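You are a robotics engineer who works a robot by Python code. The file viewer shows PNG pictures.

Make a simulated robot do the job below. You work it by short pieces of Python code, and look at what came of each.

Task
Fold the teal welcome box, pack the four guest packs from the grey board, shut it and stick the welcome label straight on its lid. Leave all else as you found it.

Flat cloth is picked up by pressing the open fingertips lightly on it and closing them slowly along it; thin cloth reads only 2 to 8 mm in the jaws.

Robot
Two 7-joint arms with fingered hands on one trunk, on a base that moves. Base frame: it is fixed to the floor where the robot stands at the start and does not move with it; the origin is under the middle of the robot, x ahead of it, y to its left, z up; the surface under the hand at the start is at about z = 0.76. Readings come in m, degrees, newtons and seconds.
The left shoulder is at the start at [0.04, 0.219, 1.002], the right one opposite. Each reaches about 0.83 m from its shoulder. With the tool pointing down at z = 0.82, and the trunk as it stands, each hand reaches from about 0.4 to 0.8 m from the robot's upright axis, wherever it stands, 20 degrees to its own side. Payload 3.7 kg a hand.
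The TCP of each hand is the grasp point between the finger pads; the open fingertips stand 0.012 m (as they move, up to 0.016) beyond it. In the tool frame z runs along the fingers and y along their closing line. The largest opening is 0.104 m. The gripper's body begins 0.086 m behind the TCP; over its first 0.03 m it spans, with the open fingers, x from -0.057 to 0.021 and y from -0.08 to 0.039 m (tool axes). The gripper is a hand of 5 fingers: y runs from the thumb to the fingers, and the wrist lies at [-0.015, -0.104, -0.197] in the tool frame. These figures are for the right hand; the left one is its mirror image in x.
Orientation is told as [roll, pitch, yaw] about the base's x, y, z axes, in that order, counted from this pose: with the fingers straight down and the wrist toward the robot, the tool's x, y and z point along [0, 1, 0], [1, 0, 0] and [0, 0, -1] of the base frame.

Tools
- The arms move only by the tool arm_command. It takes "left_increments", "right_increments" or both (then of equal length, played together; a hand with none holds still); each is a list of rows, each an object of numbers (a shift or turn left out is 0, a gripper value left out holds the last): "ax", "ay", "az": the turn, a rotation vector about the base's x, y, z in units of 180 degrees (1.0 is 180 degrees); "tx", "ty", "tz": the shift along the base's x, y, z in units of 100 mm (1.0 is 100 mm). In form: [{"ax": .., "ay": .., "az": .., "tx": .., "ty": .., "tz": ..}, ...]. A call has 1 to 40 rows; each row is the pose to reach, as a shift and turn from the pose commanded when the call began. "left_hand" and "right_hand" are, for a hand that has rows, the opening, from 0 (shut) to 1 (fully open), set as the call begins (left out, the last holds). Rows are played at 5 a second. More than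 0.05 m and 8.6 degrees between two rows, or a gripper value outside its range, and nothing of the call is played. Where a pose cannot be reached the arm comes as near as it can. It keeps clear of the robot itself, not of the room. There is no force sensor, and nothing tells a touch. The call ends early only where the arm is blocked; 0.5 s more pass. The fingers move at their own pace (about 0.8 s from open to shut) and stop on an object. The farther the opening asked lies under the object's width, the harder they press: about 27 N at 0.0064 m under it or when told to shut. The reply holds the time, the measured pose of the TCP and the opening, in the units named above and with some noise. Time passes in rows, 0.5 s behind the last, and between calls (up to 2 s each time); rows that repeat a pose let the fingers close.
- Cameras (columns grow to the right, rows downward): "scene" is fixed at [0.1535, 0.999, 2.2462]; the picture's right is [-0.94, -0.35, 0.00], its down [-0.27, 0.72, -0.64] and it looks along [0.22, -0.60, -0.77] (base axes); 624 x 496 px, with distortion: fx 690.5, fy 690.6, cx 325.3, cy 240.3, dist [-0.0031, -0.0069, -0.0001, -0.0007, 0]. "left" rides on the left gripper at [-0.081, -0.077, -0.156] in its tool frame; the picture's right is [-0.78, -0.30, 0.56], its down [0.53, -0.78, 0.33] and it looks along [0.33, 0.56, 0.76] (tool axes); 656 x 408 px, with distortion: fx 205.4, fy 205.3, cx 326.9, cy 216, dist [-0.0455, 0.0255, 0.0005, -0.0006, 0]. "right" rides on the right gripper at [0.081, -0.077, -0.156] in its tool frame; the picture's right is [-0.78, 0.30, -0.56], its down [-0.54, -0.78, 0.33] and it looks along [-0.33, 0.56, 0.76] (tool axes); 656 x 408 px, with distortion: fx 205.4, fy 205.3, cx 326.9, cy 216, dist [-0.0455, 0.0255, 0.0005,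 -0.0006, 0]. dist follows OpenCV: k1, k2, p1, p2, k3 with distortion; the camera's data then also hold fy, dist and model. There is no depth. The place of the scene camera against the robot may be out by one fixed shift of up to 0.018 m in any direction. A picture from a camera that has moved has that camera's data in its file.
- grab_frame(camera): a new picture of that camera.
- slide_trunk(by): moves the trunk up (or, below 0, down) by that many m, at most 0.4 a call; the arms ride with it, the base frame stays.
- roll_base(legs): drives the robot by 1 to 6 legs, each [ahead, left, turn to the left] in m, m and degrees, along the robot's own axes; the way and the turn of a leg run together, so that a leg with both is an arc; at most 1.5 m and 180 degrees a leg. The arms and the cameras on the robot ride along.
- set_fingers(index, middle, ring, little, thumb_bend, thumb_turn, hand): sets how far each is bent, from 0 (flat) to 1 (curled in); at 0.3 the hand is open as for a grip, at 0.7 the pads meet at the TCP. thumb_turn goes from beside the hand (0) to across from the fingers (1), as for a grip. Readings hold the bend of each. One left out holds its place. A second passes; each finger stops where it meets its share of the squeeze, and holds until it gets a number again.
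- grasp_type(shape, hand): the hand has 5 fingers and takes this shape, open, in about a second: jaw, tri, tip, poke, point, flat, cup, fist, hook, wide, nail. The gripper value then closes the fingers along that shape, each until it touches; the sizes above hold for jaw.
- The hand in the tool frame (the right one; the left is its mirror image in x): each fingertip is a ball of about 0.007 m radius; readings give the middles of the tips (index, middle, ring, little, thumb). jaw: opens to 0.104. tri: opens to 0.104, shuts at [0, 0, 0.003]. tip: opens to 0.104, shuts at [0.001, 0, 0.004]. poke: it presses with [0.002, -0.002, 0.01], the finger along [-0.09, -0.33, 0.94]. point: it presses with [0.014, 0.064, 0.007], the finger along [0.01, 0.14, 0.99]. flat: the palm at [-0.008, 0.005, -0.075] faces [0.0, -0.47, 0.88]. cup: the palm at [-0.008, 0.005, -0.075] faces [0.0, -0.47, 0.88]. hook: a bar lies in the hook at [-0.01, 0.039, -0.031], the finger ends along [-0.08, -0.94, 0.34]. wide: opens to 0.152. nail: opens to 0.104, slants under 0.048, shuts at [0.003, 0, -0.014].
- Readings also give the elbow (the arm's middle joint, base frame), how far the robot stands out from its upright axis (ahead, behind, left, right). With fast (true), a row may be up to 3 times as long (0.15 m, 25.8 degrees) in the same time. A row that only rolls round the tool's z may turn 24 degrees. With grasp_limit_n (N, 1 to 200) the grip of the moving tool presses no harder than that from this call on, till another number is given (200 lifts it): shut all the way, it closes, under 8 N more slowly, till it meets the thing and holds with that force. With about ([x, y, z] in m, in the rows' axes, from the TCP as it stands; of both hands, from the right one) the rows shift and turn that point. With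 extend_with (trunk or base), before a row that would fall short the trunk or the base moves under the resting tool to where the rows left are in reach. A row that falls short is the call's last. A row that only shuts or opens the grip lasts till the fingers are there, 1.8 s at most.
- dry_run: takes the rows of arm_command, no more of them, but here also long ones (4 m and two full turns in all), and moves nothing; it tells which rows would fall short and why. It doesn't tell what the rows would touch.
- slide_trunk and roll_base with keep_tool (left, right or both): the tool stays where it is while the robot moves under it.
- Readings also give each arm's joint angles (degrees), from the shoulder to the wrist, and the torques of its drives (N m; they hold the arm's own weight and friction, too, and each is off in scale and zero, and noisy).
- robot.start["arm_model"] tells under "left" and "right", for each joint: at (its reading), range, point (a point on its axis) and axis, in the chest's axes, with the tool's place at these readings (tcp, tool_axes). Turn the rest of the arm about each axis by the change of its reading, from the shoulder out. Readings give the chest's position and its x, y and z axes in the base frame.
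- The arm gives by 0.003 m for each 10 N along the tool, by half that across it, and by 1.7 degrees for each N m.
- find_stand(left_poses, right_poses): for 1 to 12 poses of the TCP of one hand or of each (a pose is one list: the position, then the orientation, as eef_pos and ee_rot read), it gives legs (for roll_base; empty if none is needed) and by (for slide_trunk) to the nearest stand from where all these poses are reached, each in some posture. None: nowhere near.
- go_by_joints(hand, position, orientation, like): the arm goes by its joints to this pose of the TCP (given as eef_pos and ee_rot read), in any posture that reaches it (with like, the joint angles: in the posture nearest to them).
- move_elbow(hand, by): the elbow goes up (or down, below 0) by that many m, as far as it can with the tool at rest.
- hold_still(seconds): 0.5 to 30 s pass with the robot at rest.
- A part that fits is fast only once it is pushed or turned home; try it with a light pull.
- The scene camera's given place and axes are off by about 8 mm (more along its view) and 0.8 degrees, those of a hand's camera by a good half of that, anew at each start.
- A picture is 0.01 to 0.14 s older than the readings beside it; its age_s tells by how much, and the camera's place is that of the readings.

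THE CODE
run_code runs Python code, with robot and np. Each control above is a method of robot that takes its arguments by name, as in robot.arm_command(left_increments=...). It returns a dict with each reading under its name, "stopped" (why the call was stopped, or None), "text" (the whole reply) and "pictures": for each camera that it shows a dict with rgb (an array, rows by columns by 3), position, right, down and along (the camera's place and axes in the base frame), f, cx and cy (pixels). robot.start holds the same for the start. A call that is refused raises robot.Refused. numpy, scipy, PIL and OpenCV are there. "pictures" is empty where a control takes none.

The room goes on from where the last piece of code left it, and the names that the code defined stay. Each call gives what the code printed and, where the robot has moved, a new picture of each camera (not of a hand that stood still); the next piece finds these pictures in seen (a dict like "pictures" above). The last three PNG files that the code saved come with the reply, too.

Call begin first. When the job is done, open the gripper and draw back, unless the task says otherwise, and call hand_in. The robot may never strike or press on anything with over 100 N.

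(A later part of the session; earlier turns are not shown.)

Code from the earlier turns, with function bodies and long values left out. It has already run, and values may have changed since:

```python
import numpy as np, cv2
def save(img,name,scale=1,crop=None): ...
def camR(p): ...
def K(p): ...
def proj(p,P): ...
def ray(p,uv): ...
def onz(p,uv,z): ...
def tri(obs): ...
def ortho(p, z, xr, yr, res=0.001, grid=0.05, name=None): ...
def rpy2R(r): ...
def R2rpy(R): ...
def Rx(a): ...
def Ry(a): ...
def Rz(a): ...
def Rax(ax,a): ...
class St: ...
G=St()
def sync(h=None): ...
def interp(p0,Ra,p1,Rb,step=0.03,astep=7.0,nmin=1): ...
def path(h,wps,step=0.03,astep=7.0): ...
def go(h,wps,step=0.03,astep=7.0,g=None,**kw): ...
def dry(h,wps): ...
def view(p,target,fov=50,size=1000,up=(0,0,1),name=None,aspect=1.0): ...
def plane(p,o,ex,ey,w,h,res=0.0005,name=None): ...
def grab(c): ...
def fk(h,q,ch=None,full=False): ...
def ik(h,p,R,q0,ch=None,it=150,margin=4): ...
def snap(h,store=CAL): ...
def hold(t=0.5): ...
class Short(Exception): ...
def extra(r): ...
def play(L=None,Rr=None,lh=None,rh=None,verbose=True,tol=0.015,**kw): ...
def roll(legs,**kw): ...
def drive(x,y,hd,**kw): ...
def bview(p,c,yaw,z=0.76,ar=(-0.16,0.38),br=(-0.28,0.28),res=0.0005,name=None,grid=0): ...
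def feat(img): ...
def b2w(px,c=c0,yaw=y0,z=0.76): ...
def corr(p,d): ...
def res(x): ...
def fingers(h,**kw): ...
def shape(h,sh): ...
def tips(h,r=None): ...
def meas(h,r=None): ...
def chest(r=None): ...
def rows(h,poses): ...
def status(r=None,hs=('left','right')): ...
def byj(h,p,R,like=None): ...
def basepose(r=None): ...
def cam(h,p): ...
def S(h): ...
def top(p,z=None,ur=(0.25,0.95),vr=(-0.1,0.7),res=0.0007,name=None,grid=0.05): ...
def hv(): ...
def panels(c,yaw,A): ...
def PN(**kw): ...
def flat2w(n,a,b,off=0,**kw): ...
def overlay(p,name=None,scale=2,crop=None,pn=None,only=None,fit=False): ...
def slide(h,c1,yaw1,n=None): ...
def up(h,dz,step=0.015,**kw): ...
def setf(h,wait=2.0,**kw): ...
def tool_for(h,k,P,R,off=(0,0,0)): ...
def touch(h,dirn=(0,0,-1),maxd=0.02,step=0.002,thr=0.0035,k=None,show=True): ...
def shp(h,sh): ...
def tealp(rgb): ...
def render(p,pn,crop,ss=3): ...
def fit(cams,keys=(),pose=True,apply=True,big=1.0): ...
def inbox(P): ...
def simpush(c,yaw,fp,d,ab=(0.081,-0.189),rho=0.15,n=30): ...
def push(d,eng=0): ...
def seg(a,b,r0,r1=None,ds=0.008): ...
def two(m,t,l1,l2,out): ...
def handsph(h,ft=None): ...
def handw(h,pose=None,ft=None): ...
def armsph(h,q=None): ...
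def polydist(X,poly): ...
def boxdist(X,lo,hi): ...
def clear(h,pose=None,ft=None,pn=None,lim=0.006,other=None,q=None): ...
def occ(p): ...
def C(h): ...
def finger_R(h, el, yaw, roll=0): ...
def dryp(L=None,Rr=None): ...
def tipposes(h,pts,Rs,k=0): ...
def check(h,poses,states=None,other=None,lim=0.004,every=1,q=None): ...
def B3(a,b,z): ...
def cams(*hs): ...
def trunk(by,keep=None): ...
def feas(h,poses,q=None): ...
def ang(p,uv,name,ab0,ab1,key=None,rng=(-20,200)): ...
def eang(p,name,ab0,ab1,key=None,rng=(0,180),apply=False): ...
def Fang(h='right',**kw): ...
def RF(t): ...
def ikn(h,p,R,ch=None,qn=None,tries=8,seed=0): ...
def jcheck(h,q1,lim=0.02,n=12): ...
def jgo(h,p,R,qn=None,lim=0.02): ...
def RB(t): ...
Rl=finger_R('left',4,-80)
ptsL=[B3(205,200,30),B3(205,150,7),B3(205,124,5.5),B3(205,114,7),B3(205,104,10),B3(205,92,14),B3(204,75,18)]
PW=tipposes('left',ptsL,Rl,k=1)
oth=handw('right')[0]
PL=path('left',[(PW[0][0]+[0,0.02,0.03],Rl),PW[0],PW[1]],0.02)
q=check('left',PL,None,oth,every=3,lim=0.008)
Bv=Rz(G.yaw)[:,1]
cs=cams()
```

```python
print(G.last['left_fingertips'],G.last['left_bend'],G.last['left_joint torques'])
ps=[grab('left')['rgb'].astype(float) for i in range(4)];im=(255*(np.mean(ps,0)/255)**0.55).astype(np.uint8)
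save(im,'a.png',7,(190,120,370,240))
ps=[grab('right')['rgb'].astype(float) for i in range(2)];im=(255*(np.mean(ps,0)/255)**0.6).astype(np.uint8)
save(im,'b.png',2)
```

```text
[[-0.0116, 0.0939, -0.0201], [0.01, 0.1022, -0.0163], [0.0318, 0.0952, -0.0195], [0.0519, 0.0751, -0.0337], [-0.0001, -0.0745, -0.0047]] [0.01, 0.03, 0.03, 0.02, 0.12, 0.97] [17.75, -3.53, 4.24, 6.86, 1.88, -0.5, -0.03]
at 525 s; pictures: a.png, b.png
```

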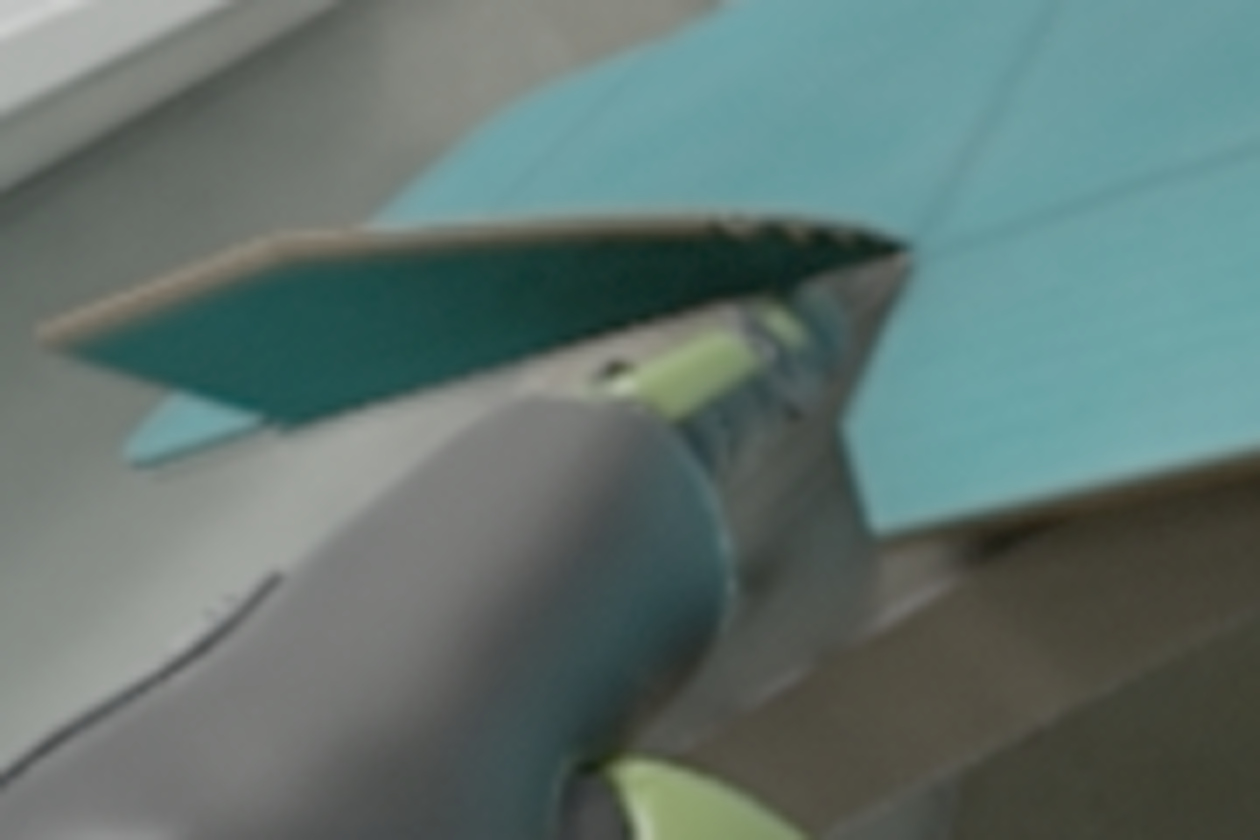

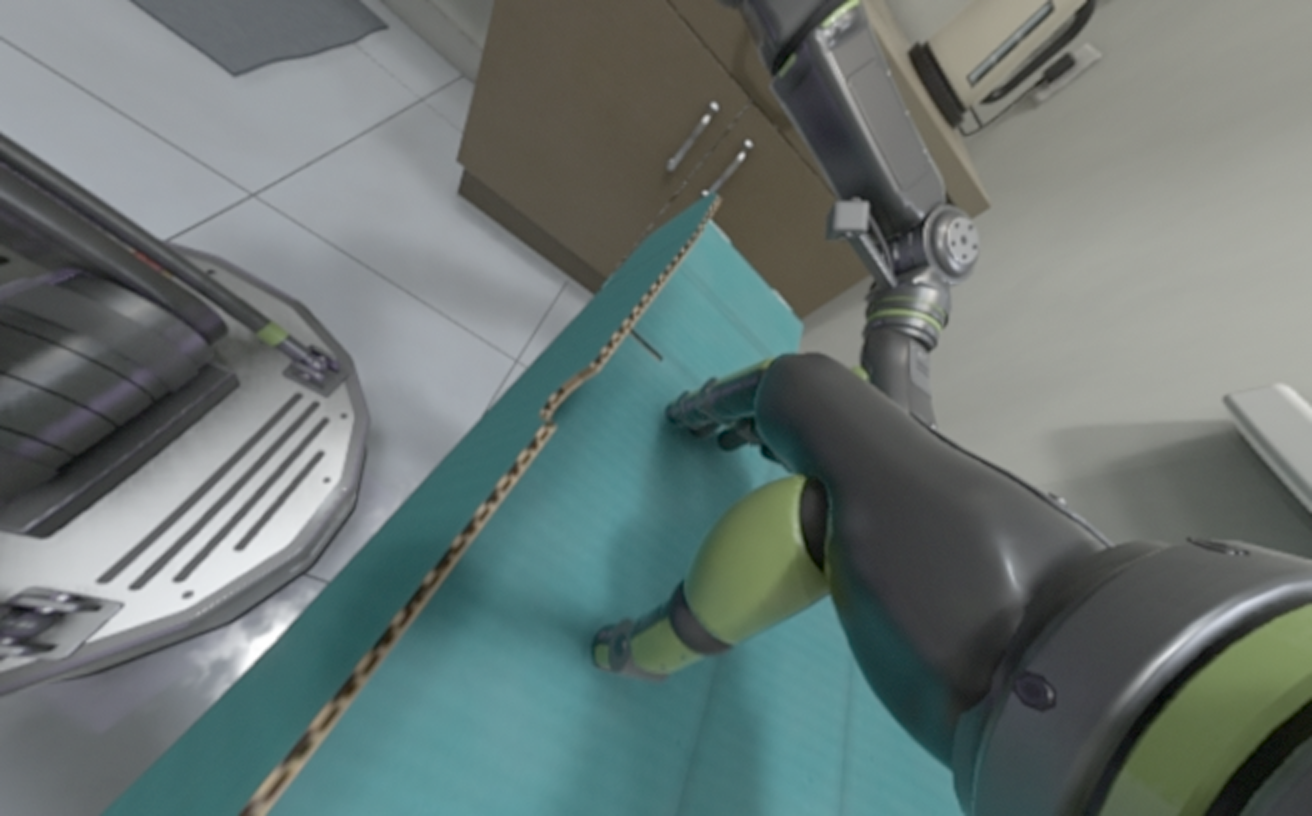

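```python
def hinge_arc(h,o,ax,angs,k=0,kappa=0.0,shift=None):
    p,R=G.cmd[h];t=np.array(G.last[h+'_fingertips'])[k];T=p+R@t;out=[]
    for i,a in enumerate(angs):
        Q=Rax(ax,a*kappa)@R;Tn=o+Rax(ax,a)@(T-o)
        if shift is not None: Tn=Tn+np.array(shift)*(i+1)/len(angs)
        out.append((Tn-Q@t,Q))
    return out
Bv=Rz(G.yaw)[:,1];Av=Rz(G.yaw)[:,0]
PB=hinge_arc('left',B3(74,0,-1),-Bv,np.arange(3,46,3),0,0.6,0.002*Bv)
check('left',PB,[dict(B=15+a) for a in np.arange(3,46,3)],oth,every=4)
play(L=PB[:8]);G.A['B']+=22
cs=cams();fit(cs,['B','lid','wL']);print(inbox(tips('left')));overlay(cs[1],'a.png')
if G.A['B']+G.A['lid']>28:
    play(L=PB[8:]);G.A['B']+=20
    cs=cams();fit(cs,['B','lid','wL']);print(inbox(tips('left')))
overlay(cs[0],'b.png',fit=True);overlay(cs[1],'c.png');
```

```text
0 {'B': np.int64(18)}  [ 64  31 -65  55 128 -61 -82] {'lid:indextip': 3, 'wL:indextip': 3}
4 {'B': np.int64(30)}  [ 62  34 -62  62 128 -56 -85] {'lid:indextip': 3, 'wL:indextip': 3}
8 {'B': np.int64(42)}  [ 60  37 -60  68 128 -52 -89] {'lid:indextip': 4, 'wL:indextip': 4}
12 {'B': np.int64(54)}  [ 57  40 -57  75 128 -48 -93] {'lid:indextip': 4, 'wL:indextip': 4}
14 {'B': np.int64(60)}  [ 55  42 -55  78 129 -46 -96] {'lid:indextip': 4, 'wL:indextip': 4}
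left [0.6115 0.5539 0.7545] rpy [ 16.  -30.4 -87.5] err [-2.2  0.3  0.8] [ 0.6 -0.1  0.3] op 0.1516 j [ 61  38 -62  68 129 -52 -88]
fit [0.4253 0.4011] -10.0 {'B': np.float64(36.5), 'lid': np.float64(3.5), 'wL': np.float64(32.8)}
[[156.2 108.9  48.3]
 [179.7 106.8  61.4]
 [196.1 121.7  63.4]
 [205.3 151.4  69.8]
 [141.  247.5 -42.3]]
left [0.6023 0.5572 0.784 ] rpy [ 30.3 -33.  -94.8] err [-0.2  0.7  1.7] [-0.2  0.2  0.6] op 0.1536 j [ 56  43 -56  79 129 -46 -95]
fit [0.4254 0.4009] -9.8 {'B': np.float64(55.4), 'lid': np.float64(3.7), 'wL': np.float64(40.5)}
[[129.8 110.   78.5]
 [156.5 108.3  93.8]
 [170.7 123.8 100.4]
 [178.4 153.6 108.3]
 [139.8 248.2 -16.2]]
at 536 s; pictures: scene, left, a.png, b.png, c.png
```

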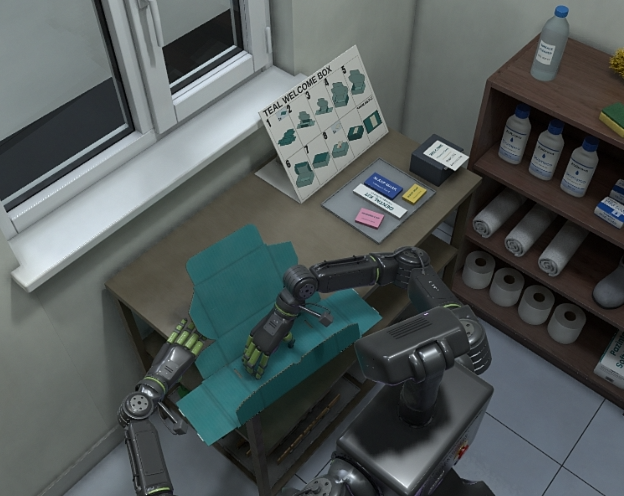

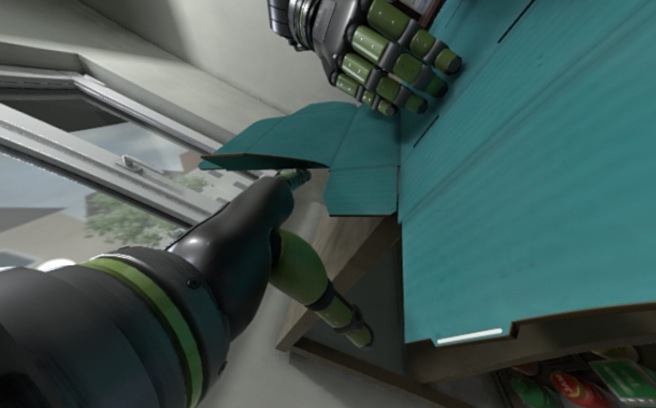

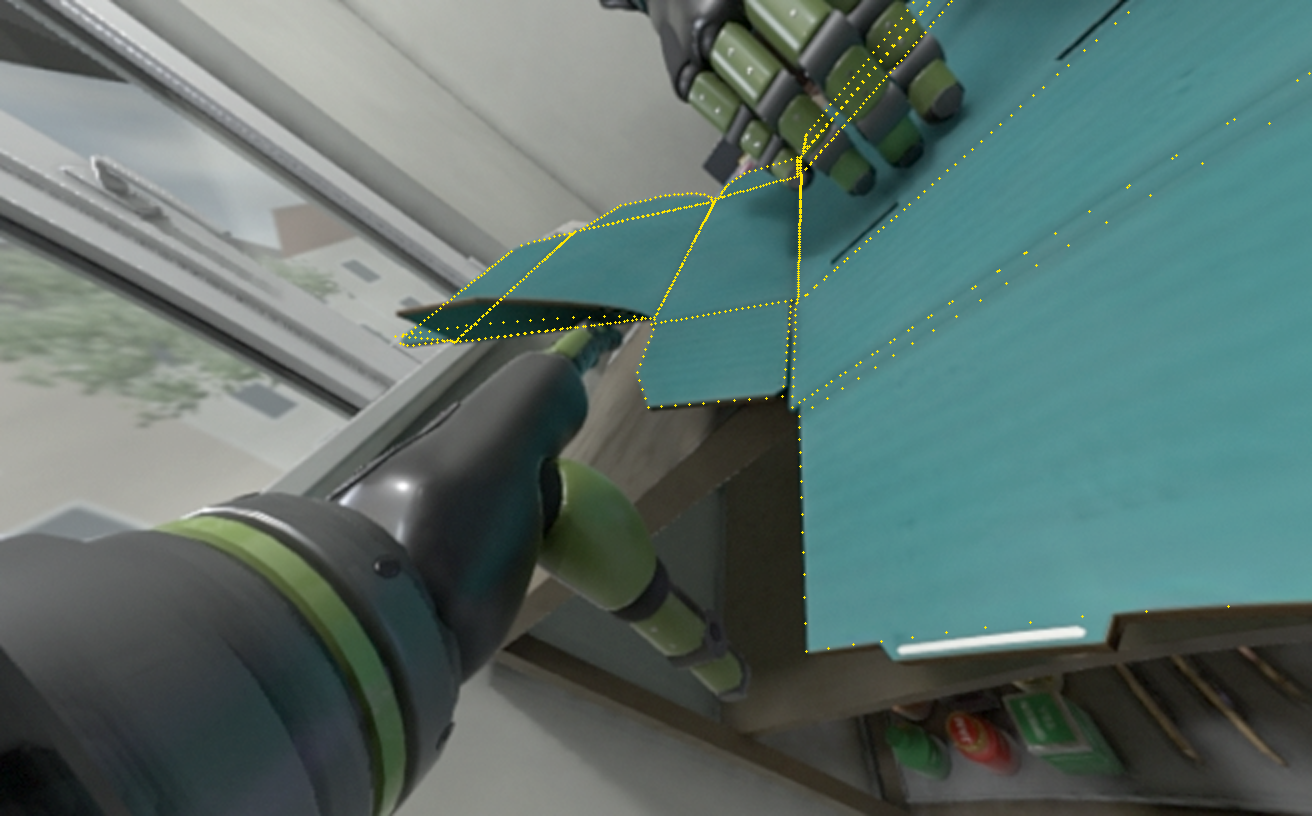

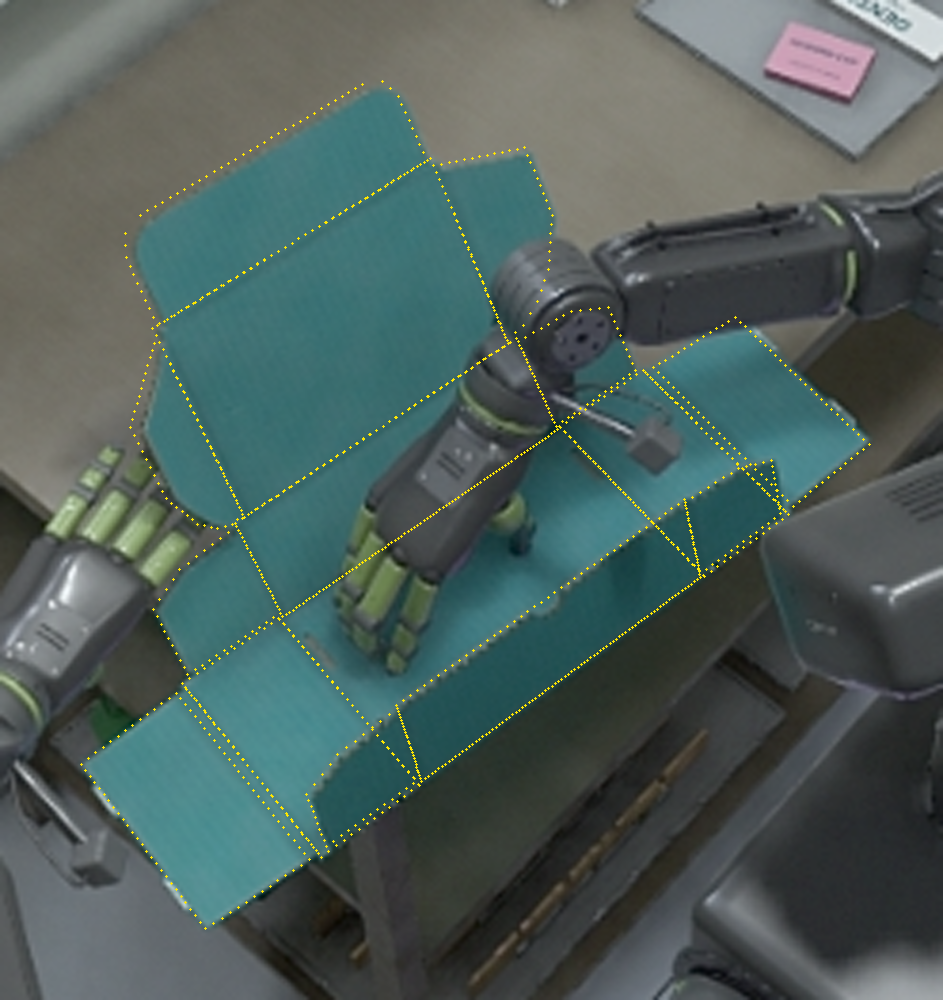

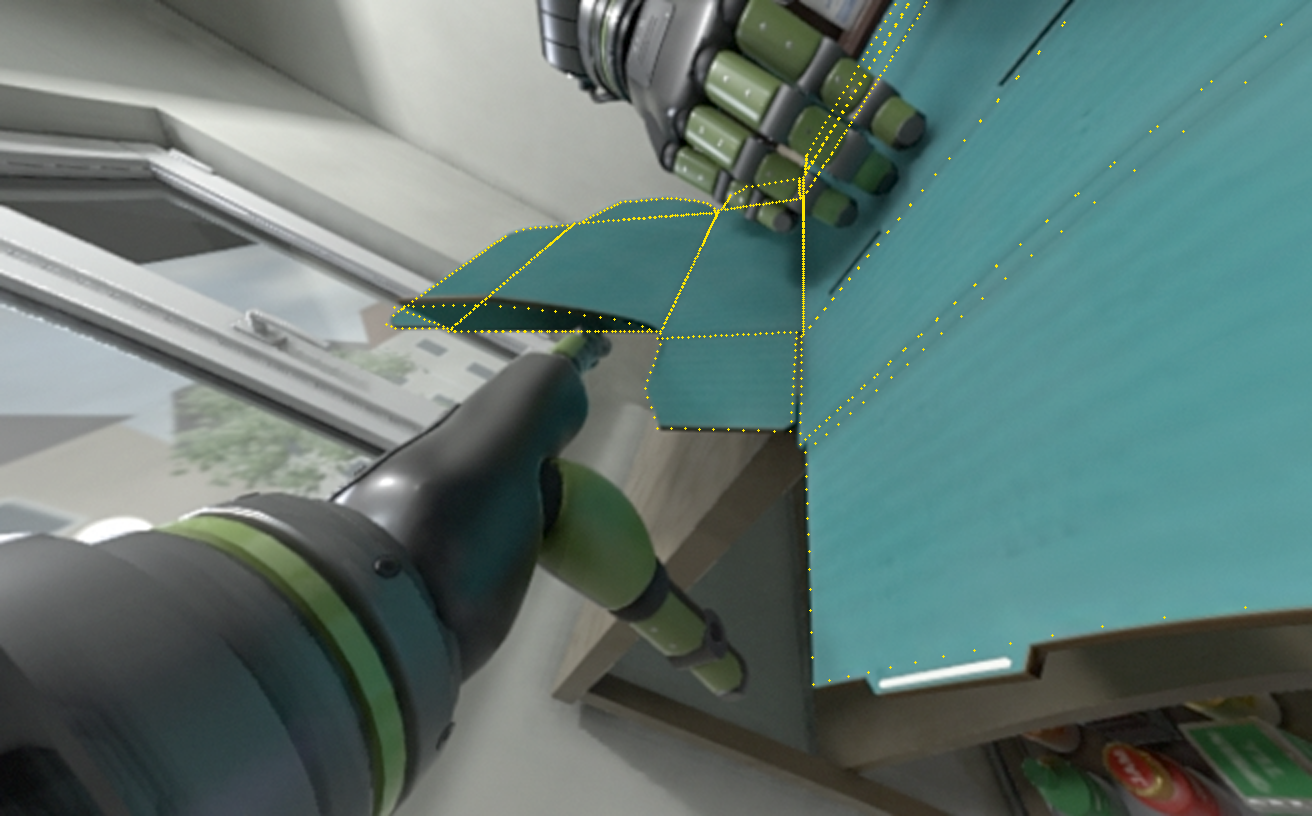

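```python
for b in(75,80,85):print(b,clear('right',pn=PN(B=b,lid=4)))
PB=hinge_arc('left',B3(74,0,-1),-Bv,np.arange(3,25,3),0,0.6)
assert feas('left',PB)<0.002
play(L=PB);G.A['B']+=23
cs=cams();fit(cs,['B','lid','wL']);overlay(cs[0],'a.png',fit=True)
PB=hinge_arc('left',B3(74,0,-1),-Bv,-np.arange(4,45,4),0,0.5,0.02*Bv)
play(L=PB);G.A['B']=48
go('left',[(G.cmd['left'][0]+0.09*Bv,None)])
cs=cams();fit(cs,['B','lid','wL'],pose=False,big=1.5);fit(cs,['B','lid','wL','T'])
overlay(cs[0],'b.png',fit=True);overlay(cs[1],'c.png');
```

```text
75 {'base:middletip': -1, 'base:indextip': 2, 'base:ringtip': 4, 'base:thumbtip': -1, 'table:middletip': 3, 'table:indextip': 5, 'table:thumbtip': 2}
80 {'base:middletip': -1, 'base:indextip': 2, 'base:ringtip': 4, 'base:thumbtip': -1, 'table:middletip': 3, 'table:indextip': 5, 'table:thumbtip': 2}
85 {'base:middletip': -1, 'base:indextip': 2, 'base:ringtip': 4, 'base:thumbtip': -1, 'lid:wrist': 1, 'T:wrist': 3, 'wR:wrist': 5, 'table:middletip': 3, 'table:indextip': 5, 'table:thumbtip': 2}
left [0.5797 0.5595 0.805 ] rpy [  47.8  -32.6 -104.6] err [-0.5 -0.9  0.4] [ 0.  -0.1  0.3] op 0.1494 j [  46   47  -48   90  132  -39 -110]
fit [0.4248 0.3977] -9.9 {'B': np.float64(76.6), 'lid': np.float64(6.1), 'wL': np.float64(48.4)}
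left [0.6158 0.573  0.7539] rpy [ 21.7 -32.  -91. ] err [-4.6 -0.7  2.6] [-0.1 -0.1 -0.2] op 0.1547 j [ 58  39 -58  67 131 -54 -96]
left [0.6349 0.6621 0.7504] rpy [ 21.8 -32.1 -91.1] err [-0.7 -0.4 -0.9] [-0.2 -0.2 -0.3] op 0.1547 j [  60   39  -52   50  133  -69 -105]
fit [0.4248 0.3977] -9.9 {'B': np.float64(47.3), 'lid': np.float64(3.3), 'wL': np.float64(42.9)}
fit [0.425  0.4013] -9.6 {'B': np.float64(46.7), 'lid': np.float64(3.9), 'wL': np.float64(44.8), 'T': np.float64(-0.8)}
at 549 s; pictures: scene, left, a.png, b.png, c.png
```

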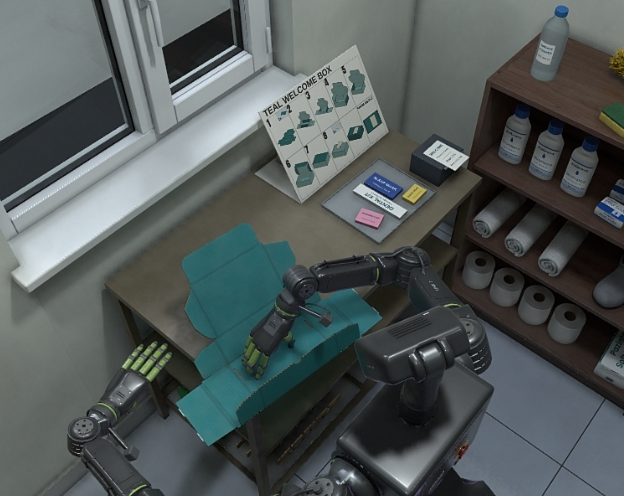

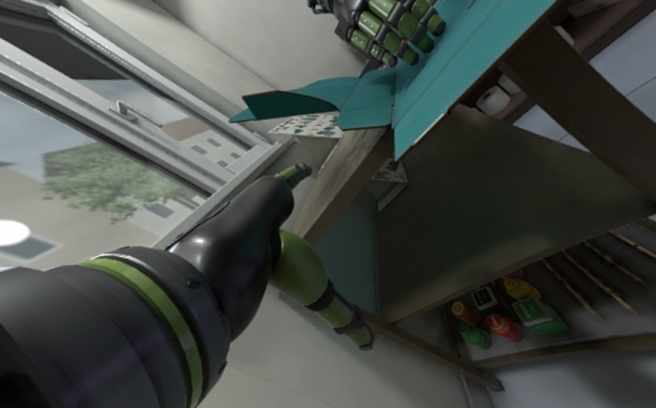

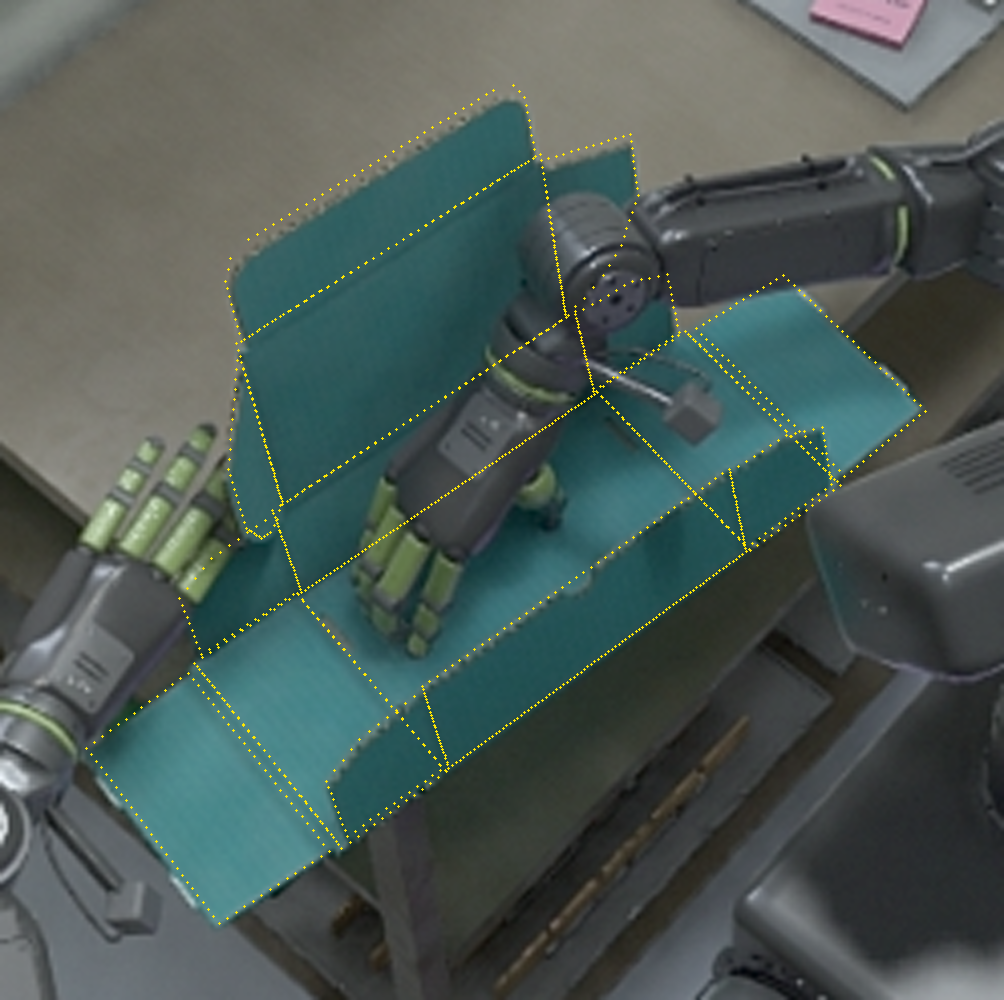

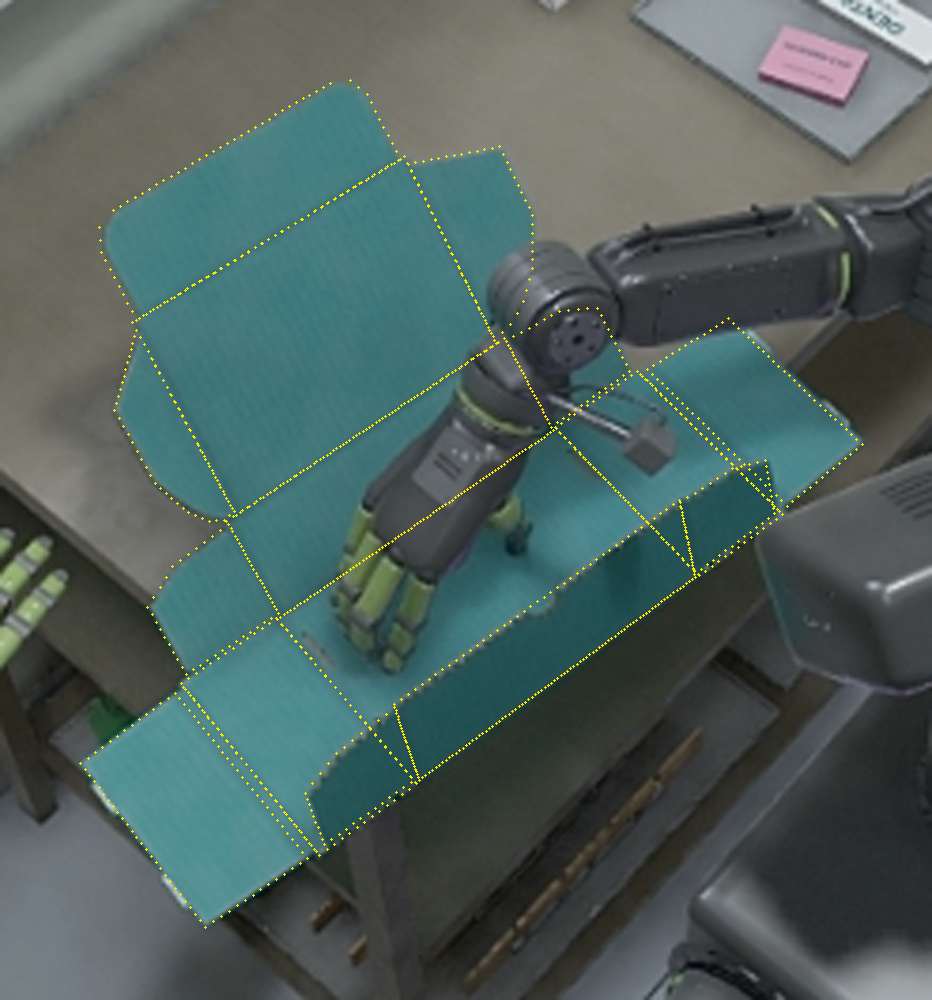

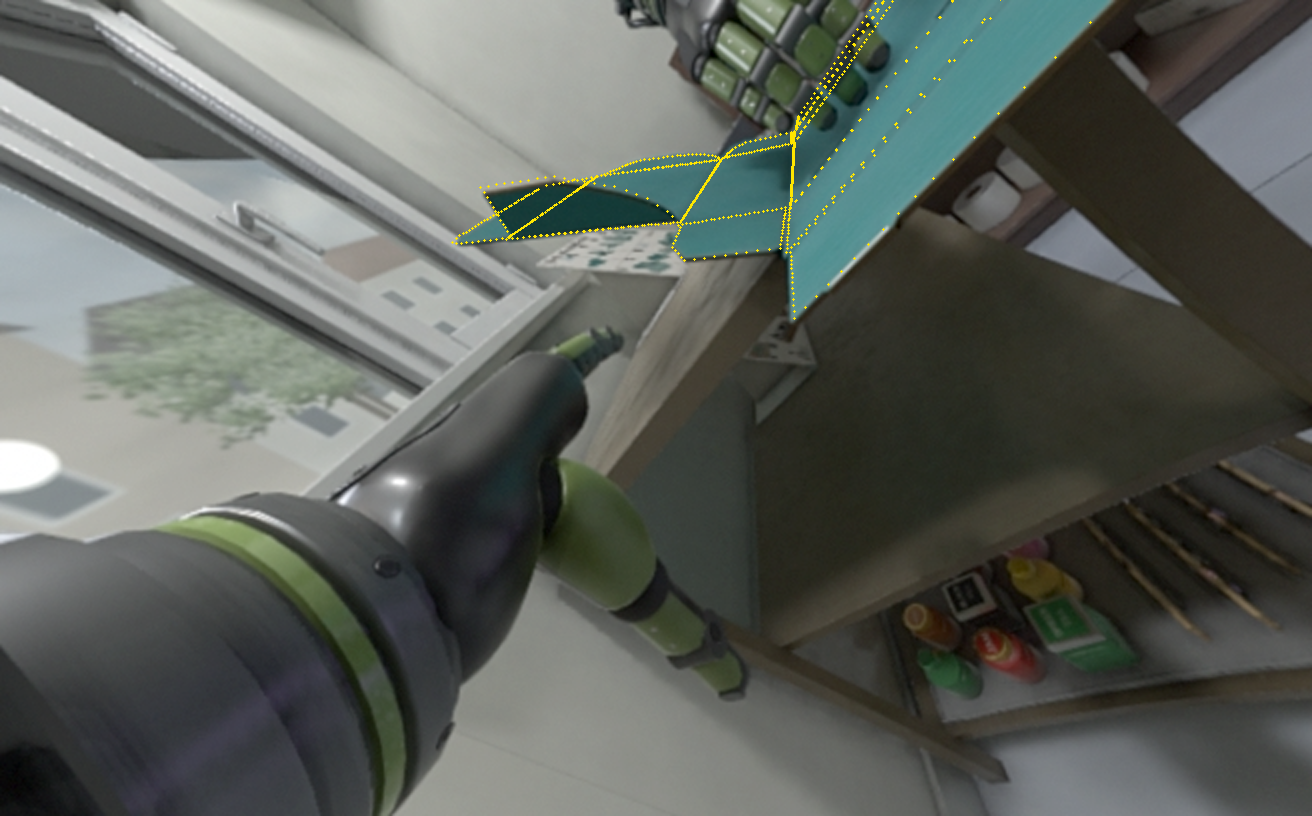

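```python
go('left',[(G.cmd['left'][0]+[-0.05,0.03,0.08],finger_R('left',10,-80))])
def paddle(h):
    shp(h,'jaw');go(h,[(None,None)],g=0.0,verbose=False);hold(1.0);return setf(h,little=1)
print(paddle('left'))
Bv=Rz(G.yaw)[:,1];Av=Rz(G.yaw)[:,0]
Rh=Rax(Bv,-24)@rpy2R([0,0,90+G.yaw])
def lowest(h,R,ft=None):
    ft=np.array(G.last[h+'_fingertips'] if ft is None else ft);return -(ft@R.T)[:,2].min()
Ph=B3(-3,30,0)+[0,0,lowest('right',Rh)+0.0075]
print(Ph,inbox(Ph+np.array(G.last['right_fingertips'])@Rh.T))
for st_ in(dict(B=47,lid=3),dict(B=115,lid=0),dict(B=125,lid=-10),dict(B=125,lid=-15,F=90)): print(st_,clear('right',(Ph,Rh),pn=PN(**st_),lim=0.004))
oth=handw('right',(Ph,Rh))[0]
ths=list(range(41,132,6))
def RB(t): return Rax(-Bv,0.8*(t-90))@rpy2R([0,-55,-97+G.yaw])
PB=tipposes('left',[flat2w('B',np.interp(t,[50,90],[134,130]),88,-10,B=t) for t in ths],[RB(t) for t in ths],k=0)
q,e=ikn('left',*PB[0],qn=G.last['left_joint angles']);print(q,e)
check('left',PB,[dict(B=max(t,47),lid=min(3,110-t)) for t in ths],oth,every=2,q=q);
```

```text
left [0.5833 0.6925 0.8321] rpy [  0.1 -21.1 -79.9] err [-2.2  0.   0.8] [-0.1 -0.1  0.1] op 0.1547 j [ 74  47 -62  60 127 -78 -73]
[[-0.0045  0.0348  0.0082]
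 [ 0.0101 -0.0064 -0.0009]
 [ 0.0288  0.0248  0.0005]
 [ 0.0351 -0.0101 -0.0668]
 [-0.0031  0.0203 -0.0084]]
[0.42708369 0.43133962 0.7748282 ] [[ -7.3  86.4   7.5]
 [  8.5  88.5  12.7]
 [ 22.8  89.4  23.3]
 [ 28.4  86.8  46.5]
 [ -3.6 -28.4  10.7]]
{'B': 47, 'lid': 3} {'base:indextip': 0, 'base:thumbtip': 2, 'F:thumb': 1, 'F:palm': 3, 'table:indextip': 3}
{'B': 115, 'lid': 0} {'base:indextip': 0, 'base:thumbtip': 2, 'F:thumb': 1, 'F:palm': 3, 'T:wrist': 0, 'table:indextip': 3}
{'B': 125, 'lid': -10} {'base:indextip': 0, 'base:thumbtip': 2, 'F:thumb': 1, 'F:palm': 3, 'B:littletip': 1, 'B:little': -1, 'lid:wrist': -8, 'lid:little': -2, 'lid:palm': -7, 'T:wrist': -13, 'table:indextip': 3}
{'B': 125, 'lid': -15, 'F': 90} {'base:indextip': 0, 'base:thumbtip': 2, 'B:littletip': 1, 'B:little': -1, 'lid:little': -1, 'lid:palm': -2, 'T:wrist': 2, 'table:indextip': 3}
[  65.8365687     6.53416709  -54.24266768    8.          145.23288381 -101.29861238  -70.03840923] 0.017473071503305015
0 {'B': 47, 'lid': 3} IK0.019 [ 63  12 -57  21 150 -96 -67] {'table:middletip': -7, 'table:middle': -1, 'table:little': -3, 'table:ringtip': 2, 'table:littletip': 0}
1 {'B': 47, 'lid': 3} IK0.017 [ 64  12 -61  20 152 -96 -71] {'B:indextip': 1, 'B:index': 0, 'eBL:thumb': 3, 'eBL:index': 4, 'lid:index': -1, 'wL:index': -1, 'table:middletip': -2}
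2 {'B': 53, 'lid': 3} IK0.038 [  66   10  -63   15  154 -100  -77] {'B:indextip': 1, 'B:index': 0, 'eBL:thumb': 3, 'eBL:index': 4, 'lid:index': 0, 'wL:index': 0, 'table:middletip': 2}
3 {'B': 59, 'lid': 3} IK0.044 [  68    8  -64   10  154 -103  -83] {'B:indextip': 1, 'B:index': 0, 'eBL:thumb': 2, 'eBL:index': 4, 'lid:index': 0, 'wL:index': 0}
4 {'B': 65, 'lid': 3} IK0.003 [  69    7  -65    8  154 -105  -88] {'B:indextip': 1, 'B:index': 1, 'eBL:thumb': 2, 'eBL:index': 4, 'lid:index': 0, 'wL:index': 0}
6 {'B': 77, 'lid': 3}  [ 66  15 -64  28 154 -97 -92] {'B:indextip': 1, 'B:index': 1, 'eBL:thumb': 1, 'eBL:index': 4, 'lid:index': 1, 'wL:index': 1}
8 {'B': 89, 'lid': 3}  [ 63  21 -63  39 153 -92 -98] {'B:indextip': 1, 'B:index': 1, 'eBL:thumb': 1, 'lid:index': 2, 'wL:index': 2}
10 {'B': 101, 'lid': 3}  [  62   25  -61   48  152  -88 -105] {'B:indextip': 1, 'B:index': 2, 'eBL:thumb': 0, 'lid:index': 2, 'wL:index': 3}
12 {'B': 113, 'lid': -3}  [  60   28  -60   56  150  -85 -112] {'B:indextip': 1, 'B:index': 2, 'eBL:thumb': -1, 'lid:index': 3, 'wL:index': 3, 'OTHER:indextip': 19, 'OTHER:index': 20}
14 {'B': 125, 'lid': -15}  [  57   31  -58   62  148  -83 -119] {'B:indextip': 1, 'B:index': 2, 'eBL:thumb': -2, 'lid:index': 3, 'wL:index': 3, 'OTHER:thumbtip': 20, 'OTHER:indextip': 7, 'OTHER:index': 7}
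15 {'B': 131, 'lid': -21}  [  56   32  -57   65  147  -81 -123] {'B:indextip': 1, 'B:index': 2, 'eBL:thumb': -2, 'lid:index': 3, 'wL:index': 3, 'OTHER:thumbtip': 16, 'OTHER:indextip': 1, 'OTHER:index': 1}
at 571 s; pictures: scene, left
```

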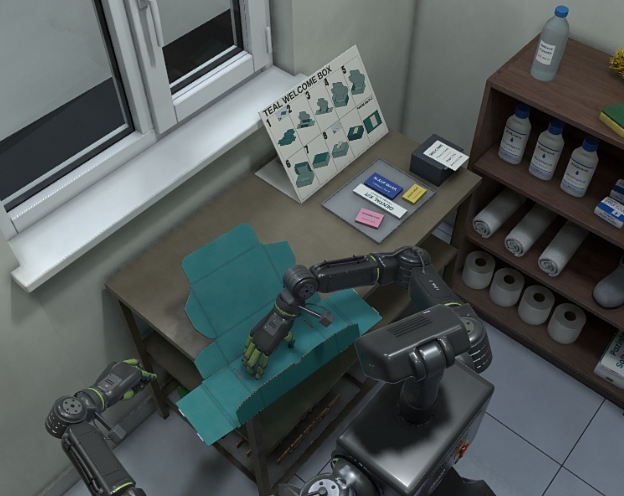

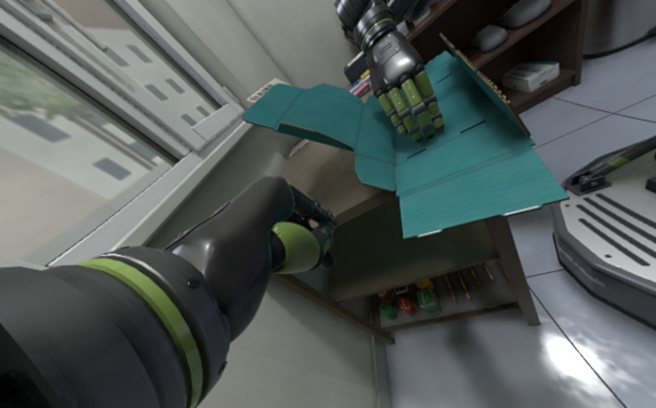

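```python
go('right',[(G.cmd['right'][0]+[0,0,0.03],None,0.008),(G.cmd['right'][0]+[-0.01,0,0.12],None),((0.36,0.33,0.93),rpy2R([0,0,70]))])
go('left',[((0.50,0.80,0.90),None)])
drive(0.035,0.50,-12);print(basepose(),G.last['stands out'])
def paddle(h):
    shp(h,'jaw');go(h,[(None,None)],g=1.0,verbose=False);hold(1.0);go(h,[(None,None)],g=0.3,verbose=False);hold(0.5);go(h,[(None,None)],g=0.02,verbose=False);hold(1.0);return setf(h,little=1)
print(paddle('left'));print(setf('right',little=1))
cs=cams();fit(cs,['B','lid','wL']);overlay(cs[0],'b.png',fit=True);status()
```

```text
right [0.3605 0.3297 0.9272] rpy [-0.1  0.1 69.7] err [ 0.5 -0.3 -2.8] [-0.1 -0.1 -0.3] op 0.097 j [ 80  53 -50 128 102 -82   6]
left [0.4992 0.802  0.8979] rpy [  0.2 -21.1 -80.2] err [-0.8  2.  -2.1] [-0.1 -0.2 -0.1] op 0.0072 j [ 73  66 -55  70 133 -90 -72]
None [] [0.2041, 0.4615, -32.1]
[  0.03658468   0.5032898  -12.4       ] [0.541, 0.422, 0.577, 0.536]
[[-0.006   0.0079  0.0042]
 [ 0.0118  0.0073  0.0042]
 [ 0.0276  0.009  -0.0005]
 [ 0.0363 -0.011  -0.0667]
 [ 0.0001 -0.0087  0.0028]]
[[ 0.0057  0.0564  0.0022]
 [-0.0109  0.0585  0.0039]
 [-0.0282  0.0594  0.    ]
 [-0.035  -0.0115 -0.0651]
 [ 0.     -0.0591  0.0015]]
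fit [0.4243 0.4014] -9.8 {'B': np.float64(46.6), 'lid': np.float64(5.0), 'wL': np.float64(45.7)}
left [0.5813 0.7418 0.8986] rpy [  0.3 -21.2 -92.6] err [-0.1 -0.1 -0.1] [0. 0. 0.] op 0.0034 j [ 73  66 -55  70 133 -90 -72]
right [0.3461 0.3114 0.9288] rpy [ 0.   0.1 57.5] err [ 0.  -0.1  0. ] [-0.1  0.1 -0. ] op 0.1014 j [ 80  53 -50 127 102 -82   5]
at 605 s; pictures: scene, right, left, b.png
```

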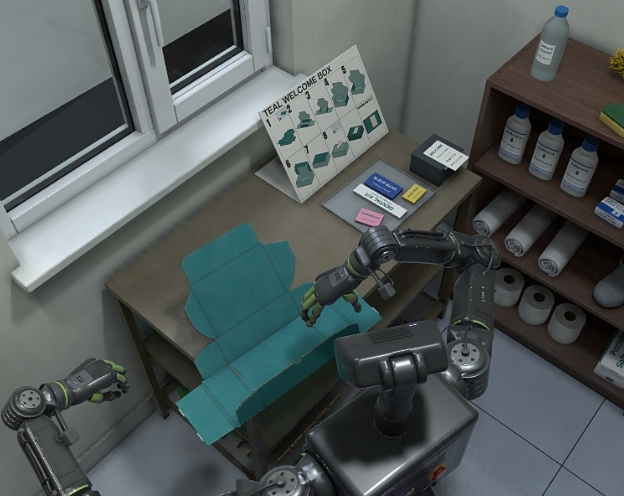

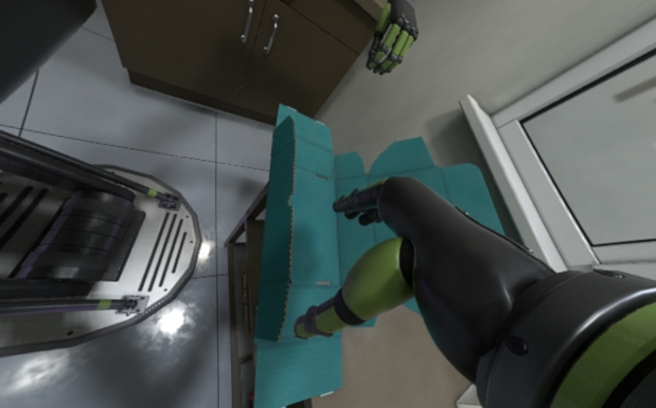

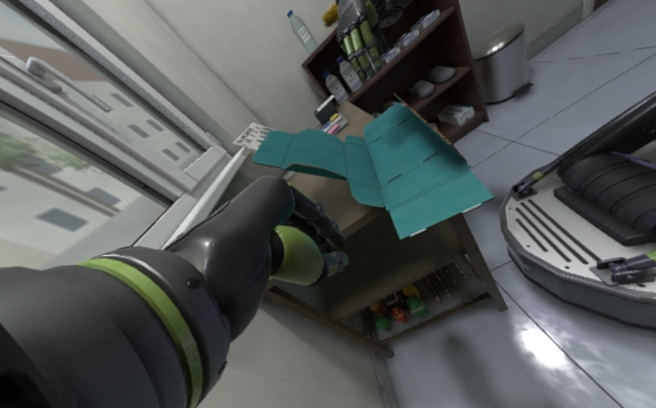

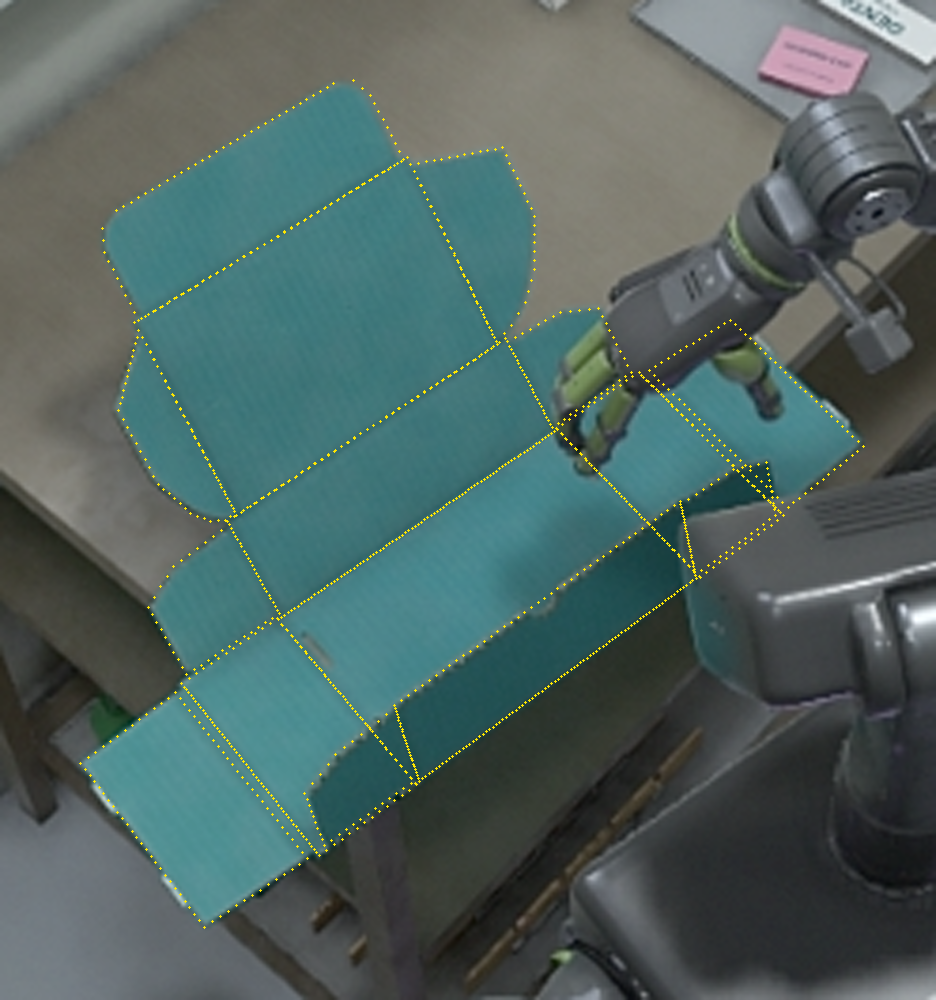

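```python
Bv=Rz(G.yaw)[:,1];Av=Rz(G.yaw)[:,0]
Rh=Rax(Bv,-24)@rpy2R([0,0,90+G.yaw])
Ph=B3(-2,12,0)+[0,0,lowest('right',Rh)+0.0075]
PR=path('right',[(Ph+[0,0,0.13]+0.005*Av,Rh),(Ph+[0,0,0.04]+0.012*Av,Rh,0.015),(Ph+[0,0,0.002],Rh,0.008)])
check('right',PR,every=3)
oth=handw('right',(Ph,Rh))[0]
ths=list(range(47,132,6))
def RB(t): return Rax(-Bv,0.8*(t-90))@rpy2R([0,-55,-98+G.yaw])
PB=tipposes('left',[flat2w('B',np.interp(t,[50,90],[136,130]),90,-10,B=t) for t in ths],[RB(t) for t in ths],k=0)
st=PB[0][0]+0.006*Av
PL=path('left',[(st+0.17*Bv+[0,0,0.03],PB[0][1]),(st+0.1*Bv,None),(st,None,0.012)])
q=check('left',PL,None,oth,every=2)
check('left',PB,[dict(B=max(t,47),lid=min(5,110-t)) for t in ths],oth,every=2,q=q);
dryp(Rr=PR);dryp(L=PL+PB)
```

```text
0   [ 80  49 -52 127  97 -80   2] {}
3   [ 80  37 -58 124  83 -76  -9] {}
6   [ 77  34 -62 123  76 -72 -15] {}
9   [ 72  35 -65 123  70 -69 -16] {}
12   [ 68  35 -68 124  66 -66 -17] {}
15   [ 65  36 -69 125  62 -64 -16] {}
16   [ 64  36 -70 125  61 -64 -16] {'base:indextip': 2, 'F:thumb': 3}
0   [ 71  63 -55  66 136 -91 -71] {}
2   [ 69  56 -56  56 143 -94 -70] {}
4   [ 66  48 -56  44 149 -99 -69] {}
6   [  65   38  -56   28  153 -106  -68] {}
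8   [  64   32  -60   22  160 -107  -69] {}
10   [ 60  31 -60  31 160 -98 -70] {}
12   [ 59  31 -60  35 160 -94 -69] {}
14   [ 59  31 -60  39 160 -90 -69] {}
16   [ 58  30 -60  42 160 -86 -69] {}
18   [ 58  28 -61  44 159 -83 -68] {'B:index': 4, 'lid:index': 3, 'wL:index': 3}
19   [ 58  28 -61  44 159 -82 -68] {'B:index': 4, 'lid:index': 1, 'wL:index': 2}
0 {'B': 47, 'lid': 5}  [ 57  29 -61  48 159 -80 -68] {'B:indextip': 1, 'B:index': 0, 'lid:index': -2, 'wL:index': -2}
2 {'B': 59, 'lid': 5}  [ 56  32 -59  55 158 -78 -74] {'B:indextip': 1, 'B:index': 0, 'lid:index': -1, 'wL:index': -1}
4 {'B': 71, 'lid': 5}  [ 55  35 -58  62 156 -75 -81] {'B:indextip': 1, 'B:index': 0, 'lid:index': 0, 'wL:index': 1}
6 {'B': 83, 'lid': 5}  [ 53  38 -56  69 154 -73 -87] {'B:indextip': 1, 'B:index': 1, 'lid:index': 1, 'wL:index': 2}
8 {'B': 95, 'lid': 5}  [ 51  40 -54  75 152 -70 -94] {'B:indextip': 1, 'B:index': 1, 'eBL:thumb': 4, 'lid:index': 2, 'wL:index': 4}
10 {'B': 107, 'lid': 3}  [  49   43  -52   81  150  -68 -101] {'B:indextip': 1, 'B:index': 2, 'eBL:thumb': 3, 'lid:index': 2}
12 {'B': 119, 'lid': -9}  [  46   45  -50   87  147  -66 -109] {'B:indextip': 1, 'B:index': 2, 'eBL:thumb': 3, 'lid:index': 1, 'wL:index': 2}
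14 {'B': 131, 'lid': -21}  [  43   47  -48   92  145  -63 -116] {'B:indextip': 1, 'B:index': 2, 'eBL:thumb': 2, 'lid:index': -2, 'wL:index': -2}
DRY ['every row is in reach']
DRY ['every row is in reach']
at 605 s; pictures: scene
```

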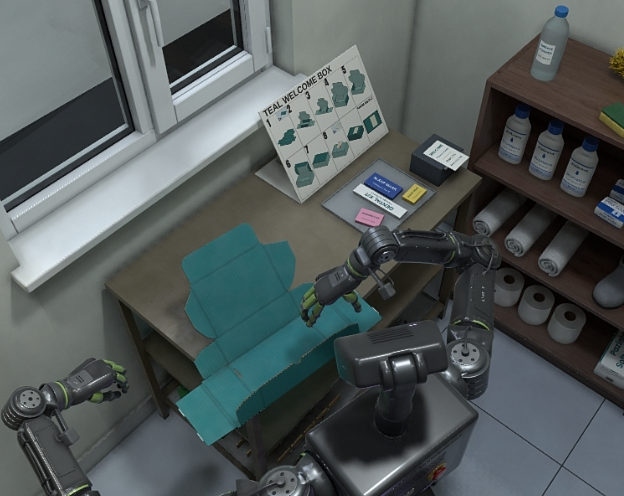

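```python
play(Rr=PR)
go('right',[(Ph+[0,0,-0.012],None)],step=0.003,tol=0.025);print(G.last['right_joint torques'],inbox(tips('right')))
st=PB[0][0]+0.008*Av+[0,0,-0.003]
PL=path('left',[(st+0.17*Bv+[0,0,0.03],PB[0][1]),(st+0.1*Bv,None),(st,None,0.012)])
play(L=PL)
play(L=PB[:5]);G.A['B']=72
cs=cams();fit(cs,['B','lid']);overlay(cs[1],'a.png')
PB=tipposes('left',[flat2w('B',np.interp(t,[50,90],[136,130]),90,-10,B=t) for t in ths],[RB(t) for t in ths],k=0)
play(L=PB[5:10]);G.A['B']=100
cs=cams();fit(cs,['B','lid']);overlay(cs[1],'c.png');overlay(cs[0],'b.png',fit=True);print(inbox(tips('left')),inbox(tips('right')));status()
```

```text
right [0.4245 0.4145 0.7763] rpy [-23.8  -0.2  80.2] err [ 0.1  0.9 -0.5] [ 0.2  0.2 -0. ] op 0.1014 j [ 64  36 -70 125  60 -64 -16]
right [0.4222 0.4149 0.7714] rpy [-24.6  -0.9  80.5] err [-2.2  1.4  8.6] [ 0.8 -0.7  0.3] op 0.1021 j [ 63  36 -71 125  59 -62 -16]
[6.85, 1.57, 0.56, 0.82, -0.03, -0.81, -0.05] [[ -6.4  70.    5.1]
 [  6.9  71.5  10.3]
 [ 21.   72.3  21.1]
 [  0.5   2.8  83.4]
 [ -3.2 -46.9   7. ]]
NOTE ['left hand out of reach, approached as far as the arm can: row 8 (row 8: joint 6 at its end (1 is at the shoulder); short by 0.004 m and 2.0 degrees)']
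STOPPED None ['left']
left [0.5989 0.6445 0.8244] rpy [-51.7 -45.8 -66.2] err [ 24.9 170.5  34.2] [ 0.9 -1.2  0.2] op 0.0034 j [  68   29  -49   10  146 -115  -70]
right [0.4226 0.4151 0.7712] rpy [-24.6  -0.9  80.5] err [-1.8  1.5  8.4] [ 0.8 -0.7  0.3] op 0.1033 j [ 63  36 -71 125  59 -62 -16]
Traceback (most recent call last):
  File "code60", line 6, in <module>
    play(L=PL)
    ~~~~^^^^^^
  File "code9", line 28, in play
    raise Short()
Short
at 612 s; pictures: scene, right, left
```

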